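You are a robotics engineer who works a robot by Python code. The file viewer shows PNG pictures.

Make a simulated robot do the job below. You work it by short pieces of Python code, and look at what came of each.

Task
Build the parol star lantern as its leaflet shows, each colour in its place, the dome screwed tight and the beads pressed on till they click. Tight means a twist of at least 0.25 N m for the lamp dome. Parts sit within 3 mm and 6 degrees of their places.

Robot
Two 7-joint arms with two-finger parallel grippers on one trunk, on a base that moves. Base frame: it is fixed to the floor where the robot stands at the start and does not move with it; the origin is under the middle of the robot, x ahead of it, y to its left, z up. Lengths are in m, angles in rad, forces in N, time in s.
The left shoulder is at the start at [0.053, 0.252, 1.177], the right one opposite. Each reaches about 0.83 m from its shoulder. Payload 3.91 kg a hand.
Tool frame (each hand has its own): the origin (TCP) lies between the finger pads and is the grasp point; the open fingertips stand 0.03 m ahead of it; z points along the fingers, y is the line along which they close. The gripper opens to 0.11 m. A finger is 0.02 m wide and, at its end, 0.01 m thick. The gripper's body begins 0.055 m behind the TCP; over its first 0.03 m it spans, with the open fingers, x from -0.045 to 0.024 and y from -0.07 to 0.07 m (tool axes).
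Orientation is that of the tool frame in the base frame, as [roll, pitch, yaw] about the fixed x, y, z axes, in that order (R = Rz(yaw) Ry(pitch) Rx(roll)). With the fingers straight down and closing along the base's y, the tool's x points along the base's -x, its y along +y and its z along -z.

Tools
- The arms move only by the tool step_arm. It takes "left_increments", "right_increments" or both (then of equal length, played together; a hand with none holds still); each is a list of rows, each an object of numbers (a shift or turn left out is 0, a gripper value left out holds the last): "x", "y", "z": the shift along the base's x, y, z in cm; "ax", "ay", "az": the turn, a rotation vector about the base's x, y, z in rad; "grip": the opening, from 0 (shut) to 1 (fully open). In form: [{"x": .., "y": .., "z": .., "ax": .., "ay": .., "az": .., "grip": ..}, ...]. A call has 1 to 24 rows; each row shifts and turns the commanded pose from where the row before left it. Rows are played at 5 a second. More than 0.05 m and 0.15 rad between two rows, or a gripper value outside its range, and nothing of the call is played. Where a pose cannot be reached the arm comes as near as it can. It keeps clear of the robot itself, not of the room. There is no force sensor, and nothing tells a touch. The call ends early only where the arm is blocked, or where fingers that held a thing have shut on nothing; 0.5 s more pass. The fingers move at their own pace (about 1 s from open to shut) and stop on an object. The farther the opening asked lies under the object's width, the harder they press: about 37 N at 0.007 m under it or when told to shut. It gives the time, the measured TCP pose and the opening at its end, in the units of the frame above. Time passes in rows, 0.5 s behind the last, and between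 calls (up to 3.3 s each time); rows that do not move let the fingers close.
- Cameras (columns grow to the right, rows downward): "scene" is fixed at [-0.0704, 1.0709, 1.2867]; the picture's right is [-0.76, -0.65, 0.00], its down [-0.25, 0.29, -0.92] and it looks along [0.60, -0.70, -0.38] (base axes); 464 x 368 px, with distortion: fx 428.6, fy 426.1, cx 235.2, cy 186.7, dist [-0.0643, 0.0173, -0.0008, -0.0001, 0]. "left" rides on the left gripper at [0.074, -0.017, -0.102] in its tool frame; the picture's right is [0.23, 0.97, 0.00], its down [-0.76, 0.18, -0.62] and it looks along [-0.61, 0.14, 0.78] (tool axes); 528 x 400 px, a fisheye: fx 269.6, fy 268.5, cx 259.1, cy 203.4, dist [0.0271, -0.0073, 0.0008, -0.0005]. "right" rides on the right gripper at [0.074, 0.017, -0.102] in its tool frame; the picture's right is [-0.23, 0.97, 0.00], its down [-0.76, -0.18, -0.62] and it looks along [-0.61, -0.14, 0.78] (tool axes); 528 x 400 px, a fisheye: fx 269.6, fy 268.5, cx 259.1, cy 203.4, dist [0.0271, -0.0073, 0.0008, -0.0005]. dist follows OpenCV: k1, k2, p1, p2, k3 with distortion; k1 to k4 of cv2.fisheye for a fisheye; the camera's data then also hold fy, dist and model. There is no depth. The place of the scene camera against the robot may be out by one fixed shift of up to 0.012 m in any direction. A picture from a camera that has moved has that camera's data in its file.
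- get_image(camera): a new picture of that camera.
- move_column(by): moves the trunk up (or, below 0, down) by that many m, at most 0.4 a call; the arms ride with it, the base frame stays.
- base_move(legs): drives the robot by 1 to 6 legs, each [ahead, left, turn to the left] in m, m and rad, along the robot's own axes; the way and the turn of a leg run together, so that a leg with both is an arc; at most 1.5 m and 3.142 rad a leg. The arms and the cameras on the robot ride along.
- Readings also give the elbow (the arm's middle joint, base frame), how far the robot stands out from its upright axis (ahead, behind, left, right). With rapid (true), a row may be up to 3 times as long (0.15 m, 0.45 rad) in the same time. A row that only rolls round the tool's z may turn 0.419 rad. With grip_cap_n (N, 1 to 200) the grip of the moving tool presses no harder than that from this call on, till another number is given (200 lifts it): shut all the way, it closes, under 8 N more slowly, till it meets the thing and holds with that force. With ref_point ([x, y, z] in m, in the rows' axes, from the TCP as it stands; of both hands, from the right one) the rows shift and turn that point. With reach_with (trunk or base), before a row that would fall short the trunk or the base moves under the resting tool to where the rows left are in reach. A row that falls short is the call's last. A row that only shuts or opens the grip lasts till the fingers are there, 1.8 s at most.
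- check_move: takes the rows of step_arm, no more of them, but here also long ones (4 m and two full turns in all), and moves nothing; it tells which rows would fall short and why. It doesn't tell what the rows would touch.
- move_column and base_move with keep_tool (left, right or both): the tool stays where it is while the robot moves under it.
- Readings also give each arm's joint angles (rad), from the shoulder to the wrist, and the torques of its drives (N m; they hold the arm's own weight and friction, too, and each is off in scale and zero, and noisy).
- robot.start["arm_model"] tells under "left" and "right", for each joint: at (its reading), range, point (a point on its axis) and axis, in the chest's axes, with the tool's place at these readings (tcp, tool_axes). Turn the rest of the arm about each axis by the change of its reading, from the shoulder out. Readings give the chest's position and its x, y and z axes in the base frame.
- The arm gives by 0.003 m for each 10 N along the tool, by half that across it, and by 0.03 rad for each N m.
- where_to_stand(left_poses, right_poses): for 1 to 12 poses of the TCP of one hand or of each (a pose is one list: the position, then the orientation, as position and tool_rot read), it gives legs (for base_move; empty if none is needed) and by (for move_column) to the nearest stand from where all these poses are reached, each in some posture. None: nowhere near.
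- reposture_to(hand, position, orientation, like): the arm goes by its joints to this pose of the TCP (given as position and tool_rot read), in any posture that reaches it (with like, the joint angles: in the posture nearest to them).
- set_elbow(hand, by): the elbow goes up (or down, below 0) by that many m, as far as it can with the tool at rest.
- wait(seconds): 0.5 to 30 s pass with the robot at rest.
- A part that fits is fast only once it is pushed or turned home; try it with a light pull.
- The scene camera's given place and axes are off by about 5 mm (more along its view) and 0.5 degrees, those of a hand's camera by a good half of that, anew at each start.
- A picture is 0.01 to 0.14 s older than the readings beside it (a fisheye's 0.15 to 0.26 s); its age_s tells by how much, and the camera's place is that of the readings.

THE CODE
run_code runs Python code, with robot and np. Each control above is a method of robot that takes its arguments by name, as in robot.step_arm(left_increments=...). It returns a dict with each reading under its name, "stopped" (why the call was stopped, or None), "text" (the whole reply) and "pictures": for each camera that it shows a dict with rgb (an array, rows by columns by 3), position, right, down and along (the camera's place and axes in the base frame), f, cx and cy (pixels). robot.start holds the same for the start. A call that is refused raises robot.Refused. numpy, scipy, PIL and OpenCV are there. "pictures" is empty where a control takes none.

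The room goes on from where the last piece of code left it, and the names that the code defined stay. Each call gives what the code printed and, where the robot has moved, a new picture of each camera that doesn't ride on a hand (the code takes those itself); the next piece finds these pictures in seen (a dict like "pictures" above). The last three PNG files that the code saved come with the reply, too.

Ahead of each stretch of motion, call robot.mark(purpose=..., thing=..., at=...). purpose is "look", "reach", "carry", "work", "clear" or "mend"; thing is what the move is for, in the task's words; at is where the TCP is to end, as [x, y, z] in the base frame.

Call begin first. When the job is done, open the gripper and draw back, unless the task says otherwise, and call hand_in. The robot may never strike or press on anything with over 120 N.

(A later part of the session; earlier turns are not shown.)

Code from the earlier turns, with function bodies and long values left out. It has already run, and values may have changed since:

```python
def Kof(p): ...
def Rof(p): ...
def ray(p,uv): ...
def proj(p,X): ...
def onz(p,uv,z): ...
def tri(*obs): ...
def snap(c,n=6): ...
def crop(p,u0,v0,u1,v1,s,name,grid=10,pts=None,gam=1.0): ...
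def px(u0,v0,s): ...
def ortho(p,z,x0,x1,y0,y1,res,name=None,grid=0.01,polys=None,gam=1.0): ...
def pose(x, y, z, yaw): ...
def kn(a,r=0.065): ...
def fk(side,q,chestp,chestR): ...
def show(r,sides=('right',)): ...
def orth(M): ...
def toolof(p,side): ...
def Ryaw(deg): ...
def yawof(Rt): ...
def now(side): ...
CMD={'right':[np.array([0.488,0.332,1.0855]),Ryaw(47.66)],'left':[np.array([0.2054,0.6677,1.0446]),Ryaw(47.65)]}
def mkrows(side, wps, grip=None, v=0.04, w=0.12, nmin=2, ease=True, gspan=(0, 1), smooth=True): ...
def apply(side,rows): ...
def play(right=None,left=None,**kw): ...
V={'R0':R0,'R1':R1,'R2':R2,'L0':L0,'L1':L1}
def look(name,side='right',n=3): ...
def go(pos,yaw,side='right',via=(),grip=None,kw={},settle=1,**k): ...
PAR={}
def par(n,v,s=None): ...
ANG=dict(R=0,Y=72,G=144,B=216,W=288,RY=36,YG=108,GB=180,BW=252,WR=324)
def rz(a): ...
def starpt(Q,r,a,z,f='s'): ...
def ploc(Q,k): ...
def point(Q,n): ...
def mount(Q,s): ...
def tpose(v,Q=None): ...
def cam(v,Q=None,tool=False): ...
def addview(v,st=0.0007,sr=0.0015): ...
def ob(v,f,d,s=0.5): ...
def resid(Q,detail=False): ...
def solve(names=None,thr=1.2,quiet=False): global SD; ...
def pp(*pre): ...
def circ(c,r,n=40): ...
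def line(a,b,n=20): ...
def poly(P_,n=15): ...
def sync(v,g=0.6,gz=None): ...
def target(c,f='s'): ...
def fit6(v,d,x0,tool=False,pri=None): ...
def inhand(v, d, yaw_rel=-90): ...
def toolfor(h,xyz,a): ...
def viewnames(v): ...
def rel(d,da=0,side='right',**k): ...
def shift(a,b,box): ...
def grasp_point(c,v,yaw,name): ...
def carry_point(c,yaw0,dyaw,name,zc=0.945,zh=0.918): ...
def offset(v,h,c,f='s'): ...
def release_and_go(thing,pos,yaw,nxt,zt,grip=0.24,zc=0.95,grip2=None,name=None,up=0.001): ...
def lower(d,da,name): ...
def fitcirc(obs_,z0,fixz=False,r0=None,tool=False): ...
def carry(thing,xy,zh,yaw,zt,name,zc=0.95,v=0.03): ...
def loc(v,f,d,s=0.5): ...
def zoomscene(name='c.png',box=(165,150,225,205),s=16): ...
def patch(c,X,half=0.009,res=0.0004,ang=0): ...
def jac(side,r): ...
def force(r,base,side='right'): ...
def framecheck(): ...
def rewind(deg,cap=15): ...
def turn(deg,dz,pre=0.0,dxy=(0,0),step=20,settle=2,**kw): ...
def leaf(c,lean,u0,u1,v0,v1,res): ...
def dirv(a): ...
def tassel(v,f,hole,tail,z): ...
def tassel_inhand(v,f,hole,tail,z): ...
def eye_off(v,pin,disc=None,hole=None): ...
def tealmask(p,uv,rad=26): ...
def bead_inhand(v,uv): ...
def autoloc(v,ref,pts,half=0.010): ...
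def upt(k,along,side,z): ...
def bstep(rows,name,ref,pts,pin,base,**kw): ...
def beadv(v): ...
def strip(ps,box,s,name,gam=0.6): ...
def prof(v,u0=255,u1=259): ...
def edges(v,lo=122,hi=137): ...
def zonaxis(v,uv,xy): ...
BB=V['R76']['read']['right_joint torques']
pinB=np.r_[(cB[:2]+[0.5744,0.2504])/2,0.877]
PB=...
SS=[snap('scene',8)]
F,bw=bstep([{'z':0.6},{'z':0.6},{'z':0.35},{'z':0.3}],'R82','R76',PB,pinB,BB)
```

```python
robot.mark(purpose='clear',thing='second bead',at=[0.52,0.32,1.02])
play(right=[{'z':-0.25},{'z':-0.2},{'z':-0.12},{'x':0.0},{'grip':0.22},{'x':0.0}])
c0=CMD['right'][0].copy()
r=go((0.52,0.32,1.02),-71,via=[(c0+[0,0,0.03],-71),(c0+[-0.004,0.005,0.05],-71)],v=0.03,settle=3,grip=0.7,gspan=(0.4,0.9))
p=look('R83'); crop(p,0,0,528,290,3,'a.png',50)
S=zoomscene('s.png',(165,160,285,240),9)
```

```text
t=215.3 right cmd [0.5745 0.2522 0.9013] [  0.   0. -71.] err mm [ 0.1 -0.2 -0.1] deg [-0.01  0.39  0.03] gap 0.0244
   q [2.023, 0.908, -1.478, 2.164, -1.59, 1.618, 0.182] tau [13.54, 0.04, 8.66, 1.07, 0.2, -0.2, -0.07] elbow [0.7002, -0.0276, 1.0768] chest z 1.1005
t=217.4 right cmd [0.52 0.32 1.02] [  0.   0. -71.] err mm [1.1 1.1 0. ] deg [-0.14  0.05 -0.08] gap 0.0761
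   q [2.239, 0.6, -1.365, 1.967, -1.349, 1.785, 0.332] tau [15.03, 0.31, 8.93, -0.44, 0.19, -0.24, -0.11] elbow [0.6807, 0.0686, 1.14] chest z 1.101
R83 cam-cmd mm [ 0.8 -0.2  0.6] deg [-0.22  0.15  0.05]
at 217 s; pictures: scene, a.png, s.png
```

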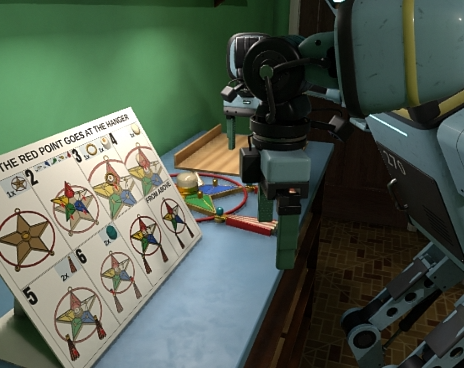

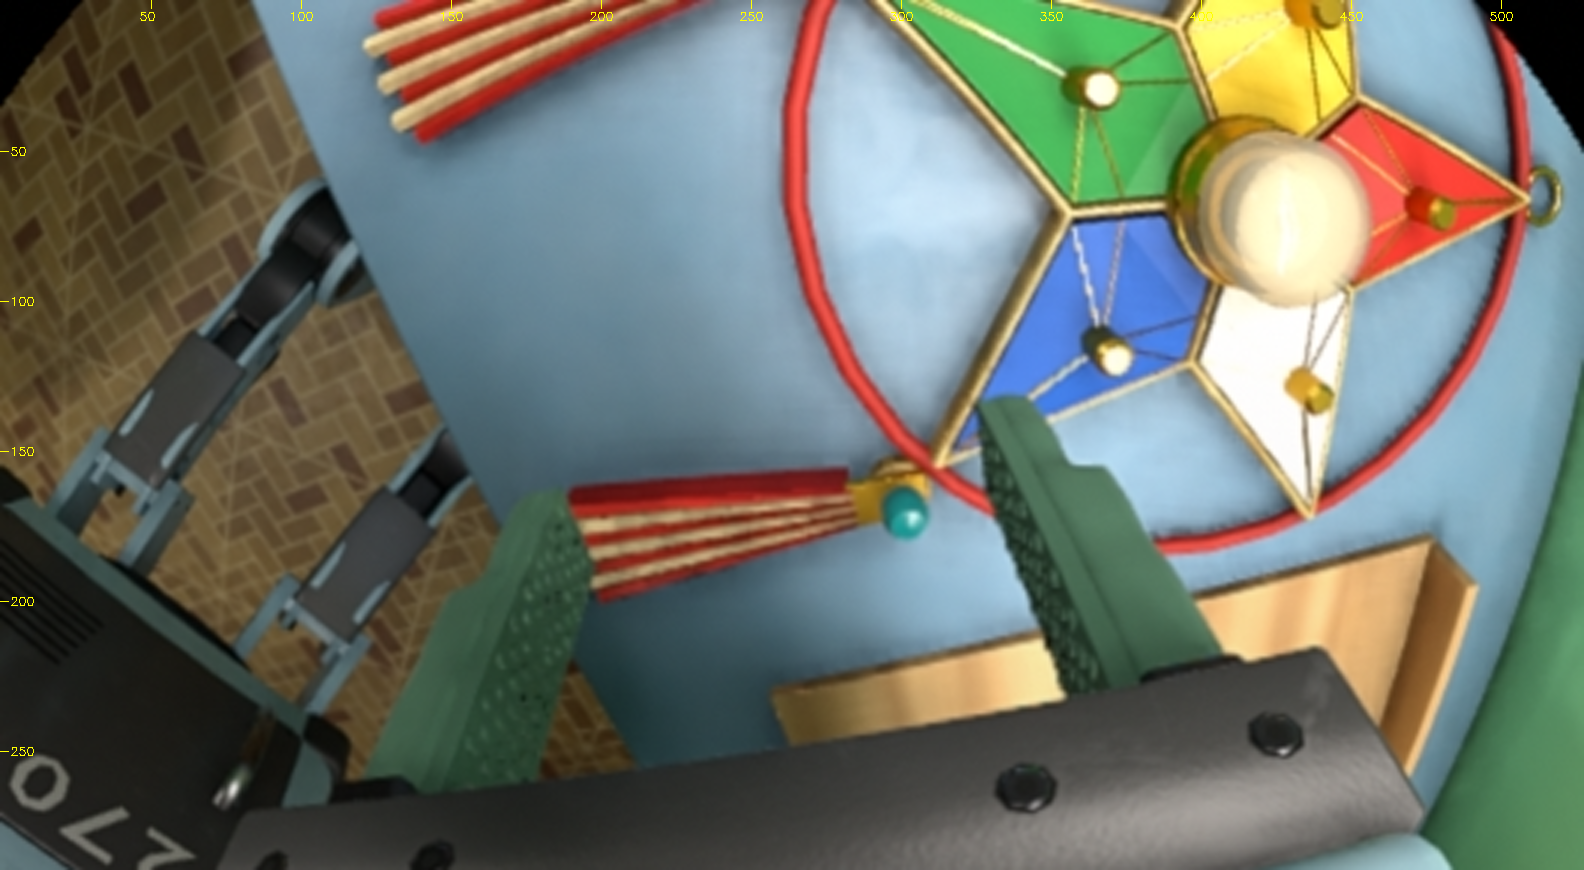

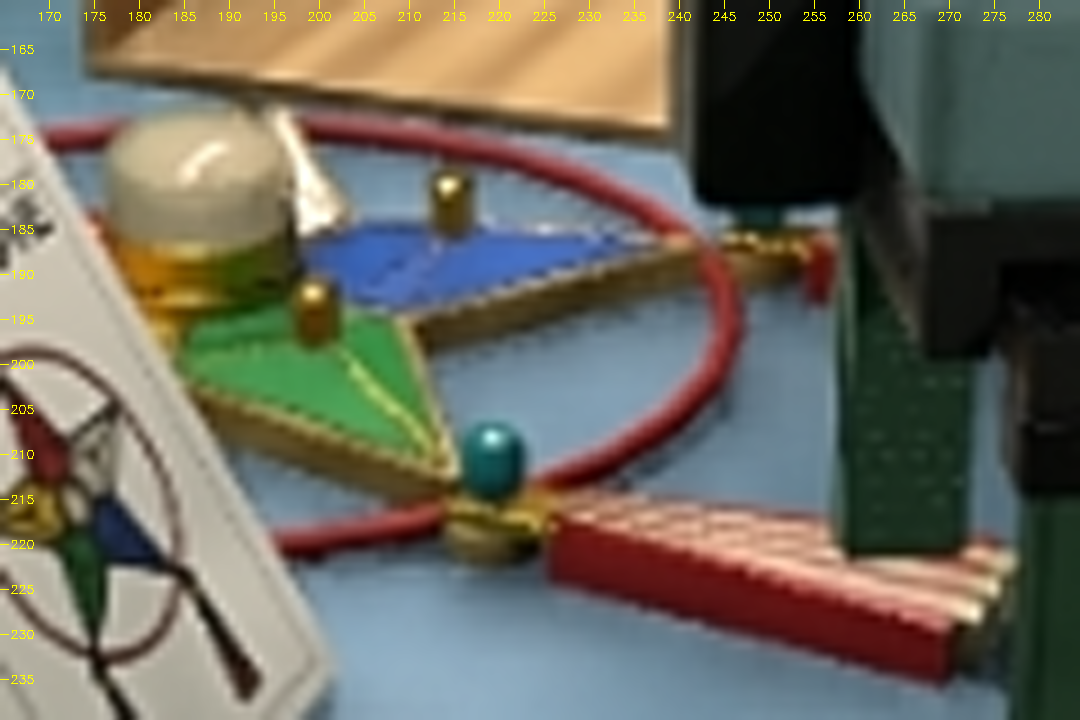

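```python
f3=px(0,0,3); addview('R83'); c=cam('R83')
gb=onz(c,f3(1070,208),0.8663); rt=onz(c,f3(1526,201),0.8663); print('star axis',np.degrees(np.arctan2(*(rt-gb)[[1,0]])).round(1),np.degrees(PAR['ua']).round(1), gb, point(PAR,'in.GB.u'))
eB=onz(c,f3(590,556),0.866); sB=onz(c,f3(850,507),0.866); print('tassel B',np.degrees(np.arctan2(*(sB-eB)[[1,0]])).round(1),eB,sB)
eG=onz(c,f3(380,88),0.866); sG=onz(c,f3(600,2),0.866); print('tassel G',np.degrees(np.arctan2(*(sG-eG)[[1,0]])).round(1),np.degrees(np.arctan2(0.434-eG[1],0.513-eG[0])).round(1),eG)
crop(V['R83'],275,145,325,190,18,'a.png',5)
S=snap('scene',8); crop(S,0,100,210,368,4,'s.png',0)
crop(V['R83'],370,20,480,130,8,'b.png',10)
```

```text
star axis 18.0 18.4 [0.6089 0.3635 0.8663] [0.6107 0.3648 0.8663]
tassel B 18.4 [0.4581 0.21   0.866 ] [0.5557 0.2424 0.866 ]
tassel G 19.2 21.5 [0.3897 0.3855 0.866 ]
at 217 s; pictures: a.png, s.png, b.png
```

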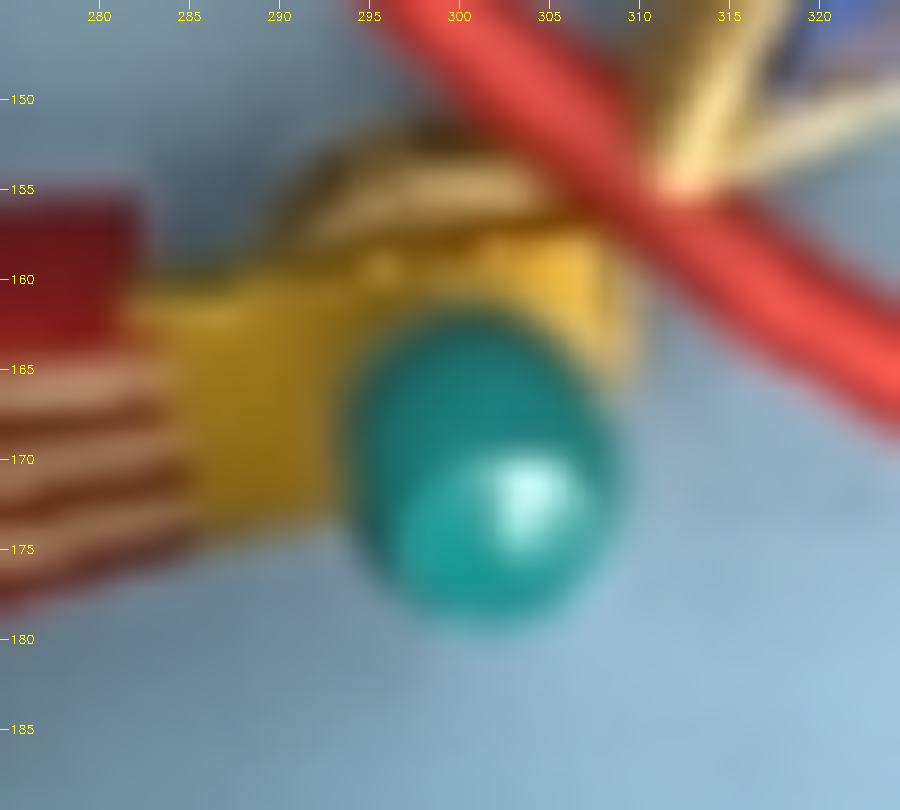

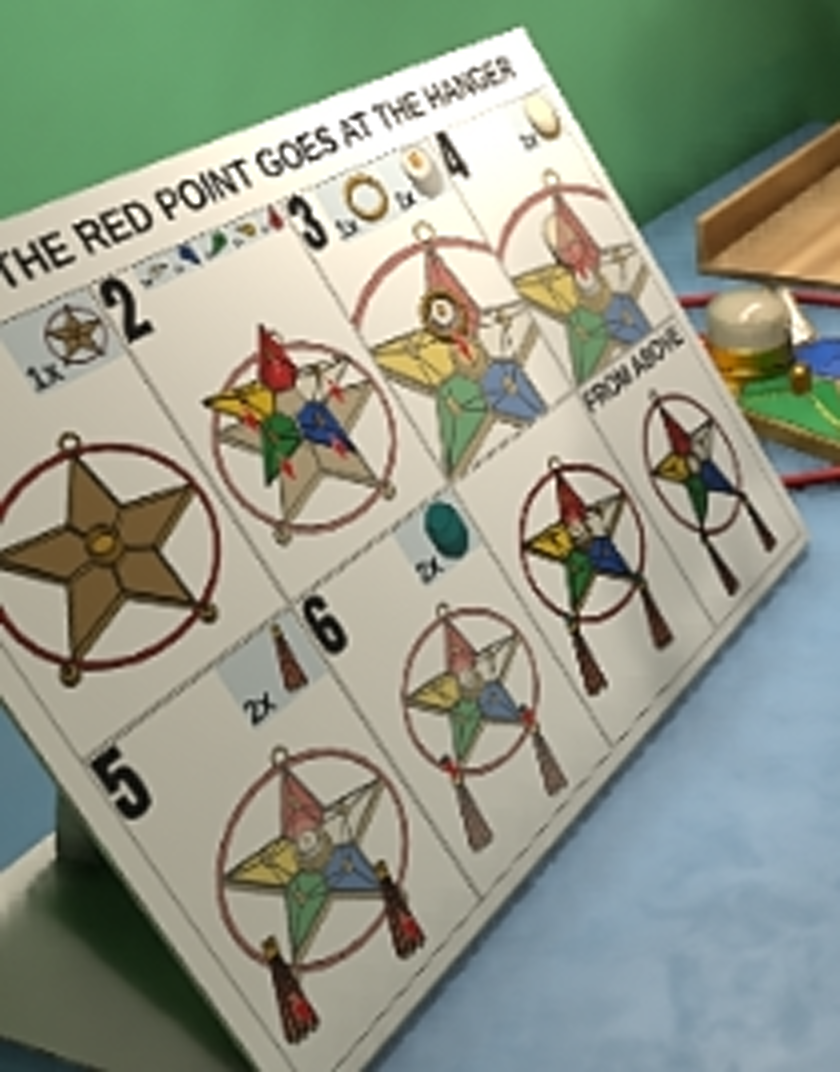

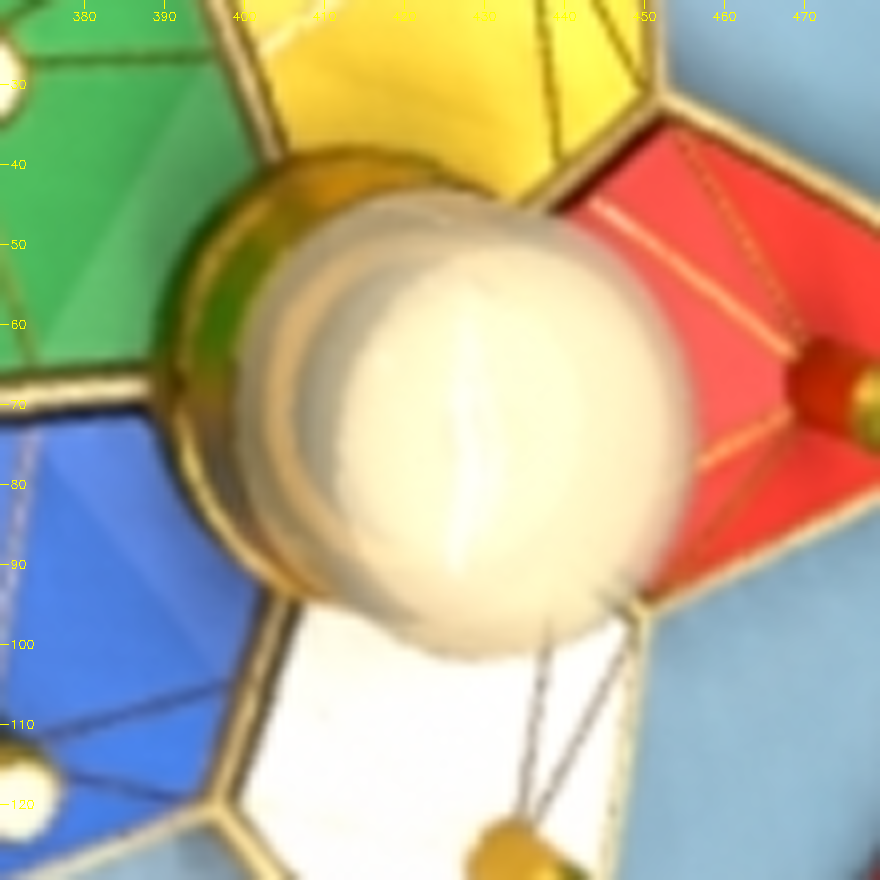

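```python
crop(V['R83'],110,0,300,60,8,'a.png',10)
crop(V['R73'],30,120,270,230,6,'b.png',10,gam=0.8)
crop(V['R64'],50,100,290,210,6,'c.png',10,gam=0.8)
```

```text
at 217 s; pictures: a.png, b.png, c.png
```

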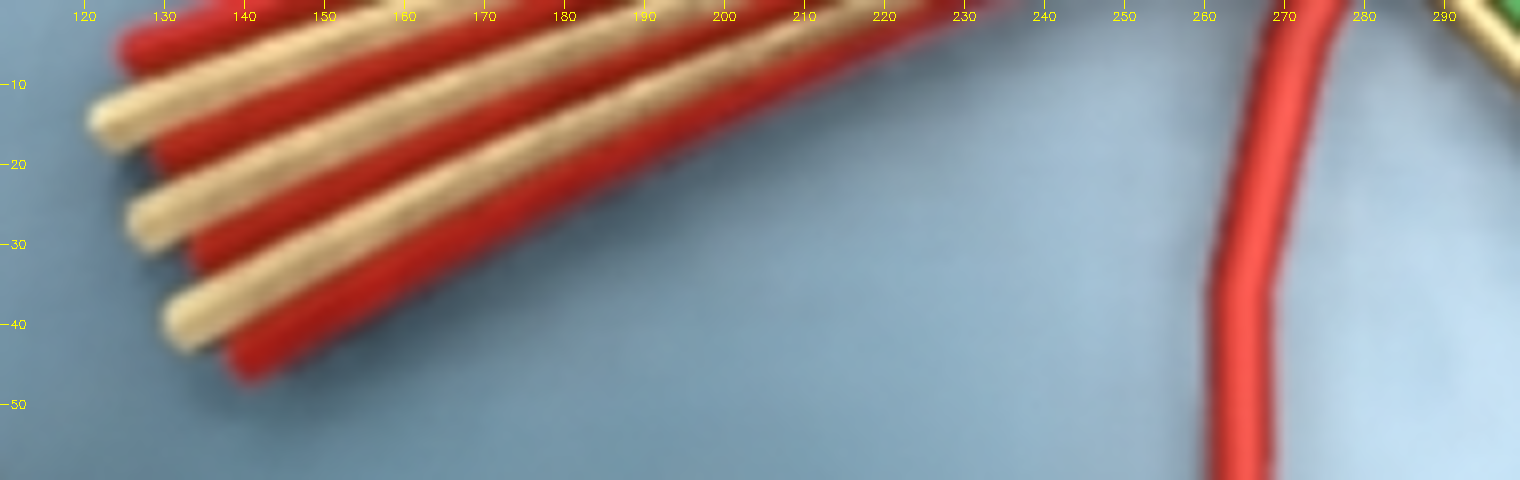

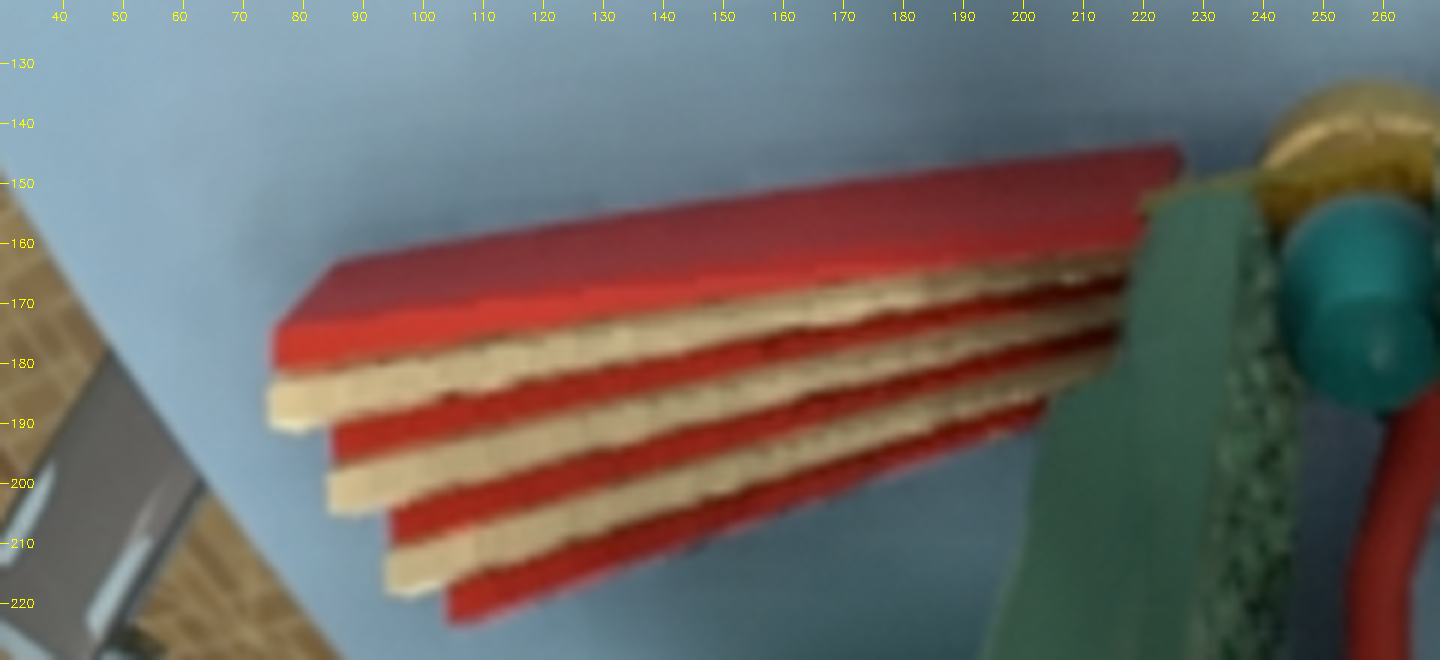

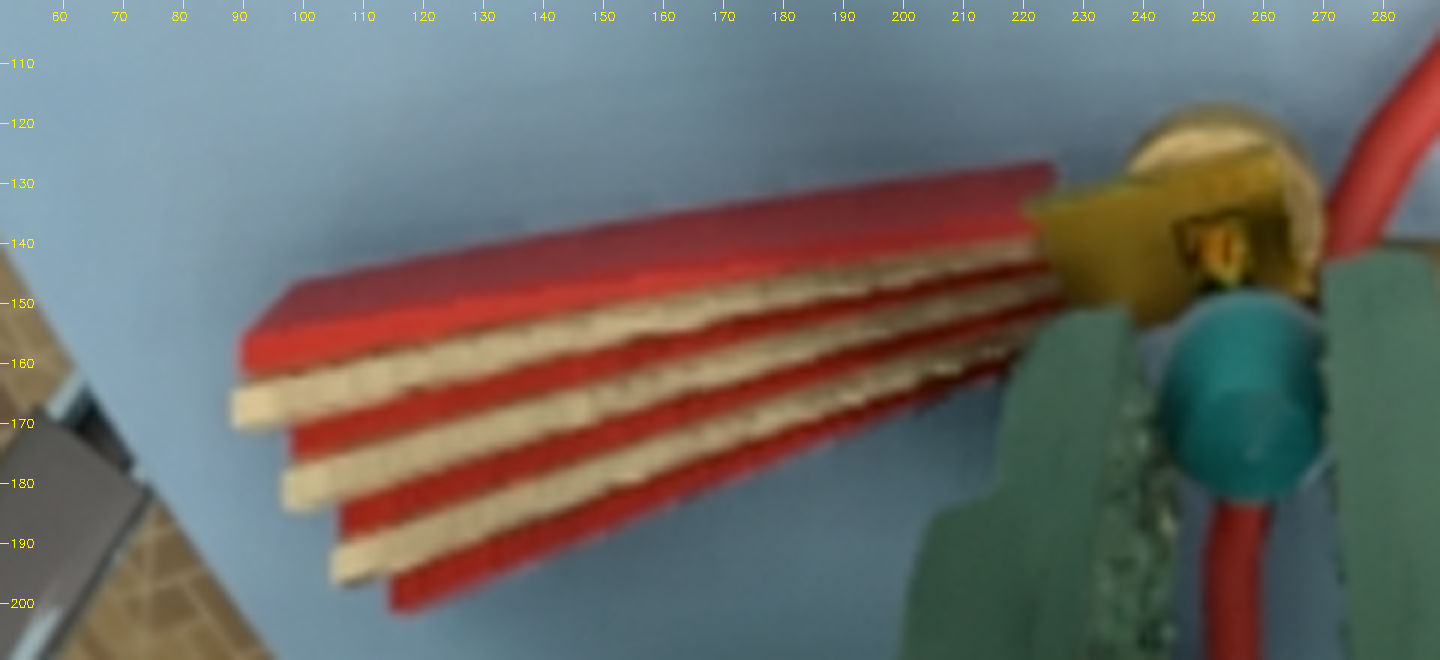

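```python
c=cam('R83')
obsd={'in.GB.u':(1070,208),'tip.R.u':(1524,201),'tip.W.u':(1310,512),'tip.B.u':(938,463)}
print(list(ANG))
for k in ANG:
    if len(k)==2: print(k,proj(c,point(PAR,'in.'+k+'.u'))*3)
extra={frozenset('BW'):(1194,364),frozenset('RW'):(1349,289),frozenset('RY'):(1357,97),frozenset('GY'):(1180,28)}
for k in ANG:
    if frozenset(k) in extra and len(k)==2: obsd['in.'+k+'.u']=extra[frozenset(k)]
A_=np.array([point(PAR,n)[:2] for n in obsd]); B_=np.array([onz(c,f3(*uv),0.8663)[:2] for uv in obsd.values()])
za=(A_-A_.mean(0))@[1,1j]; zb=(B_-B_.mean(0))@[1,1j]; k=(za*zb.conj()).sum()/(abs(zb)**2).sum(); print('scale',abs(k),'rot',np.degrees(np.angle(k)),'res mm',(abs(k*zb-za)*1000).round(1),'shift',(A_.mean(0)-B_.mean(0))*1000)
def fr(X,corr=True):
    z=X[0]+1j*X[1]
    if corr: z=k*(z-B_.mean(0)@[1,1j])+A_.mean(0)@[1,1j]
    z=(z-(PAR['ux']+1j*PAR['uy']))*np.exp(-1j*PAR['ua']); return np.round([z.real*1000,z.imag*1000],1)
print('pins',fr(point(PAR,'pin.G.u'),0),fr(point(PAR,'pin.B.u'),0))
g=px(110,0,8)
for z in (0.866,0.868):
    print('G now',[fr(onz(c,g(*uv),z)) for uv in ((135,228),(350,128),(600,20))])
    print('B now',[fr(onz(c,f3(*uv),z)) for uv in ((590,556),(850,508))])
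    print('G R73',[fr(onz(cam('R73'),px(30,120,6)(*uv),z),0) for uv in ((332,495),(1110,315))])
    print('G R64',[fr(onz(cam('R64'),px(50,100,6)(*uv),z),0) for uv in ((286,492),(1045,285),(1212,243))])
```

```text
['R', 'Y', 'G', 'B', 'W', 'RY', 'YG', 'GB', 'BW', 'WR']
RY [1362.7717   87.9185]
YG [1182.8195   16.6768]
GB [1074.6501  203.8031]
BW [1194.9404  354.7202]
WR [1356.0929  283.3858]
scale 1.0205805764608584 rot -0.055934125968227985 res mm [1.8 1.6 0.9 1.1 0.6 0.7 2.5 0.1] shift [2.2964 2.5506]
pins [-131.8   95.8] [-131.8  -95.8]
G now [array([-267.1,   94.6]), array([-237.1,   95.7]), array([-205.2,   97.6])]
B now [array([-258.2,  -98.1]), array([-153.3,  -98.7])]
G R73 [array([-265.4,   93.1]), array([-159.6,   93.8])]
G R64 [array([-265.7,   93. ]), array([-152.6,   95.4]), array([-132.9,   96.4])]
G now [array([-266.1,   94.4]), array([-236.4,   95.4]), array([-204.7,   97.3])]
B now [array([-257.3,  -96.8]), array([-153.2,  -97.4])]
G R73 [array([-263.2,   94.3]), array([-158.9,   95. ])]
G R64 [array([-263.8,   94. ]), array([-152.1,   96.4]), array([-132.6,   97.3])]
at 217 s; pictures: none, as the robot has not moved
```

Request:
hand_in()

```text
Handed in.
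```

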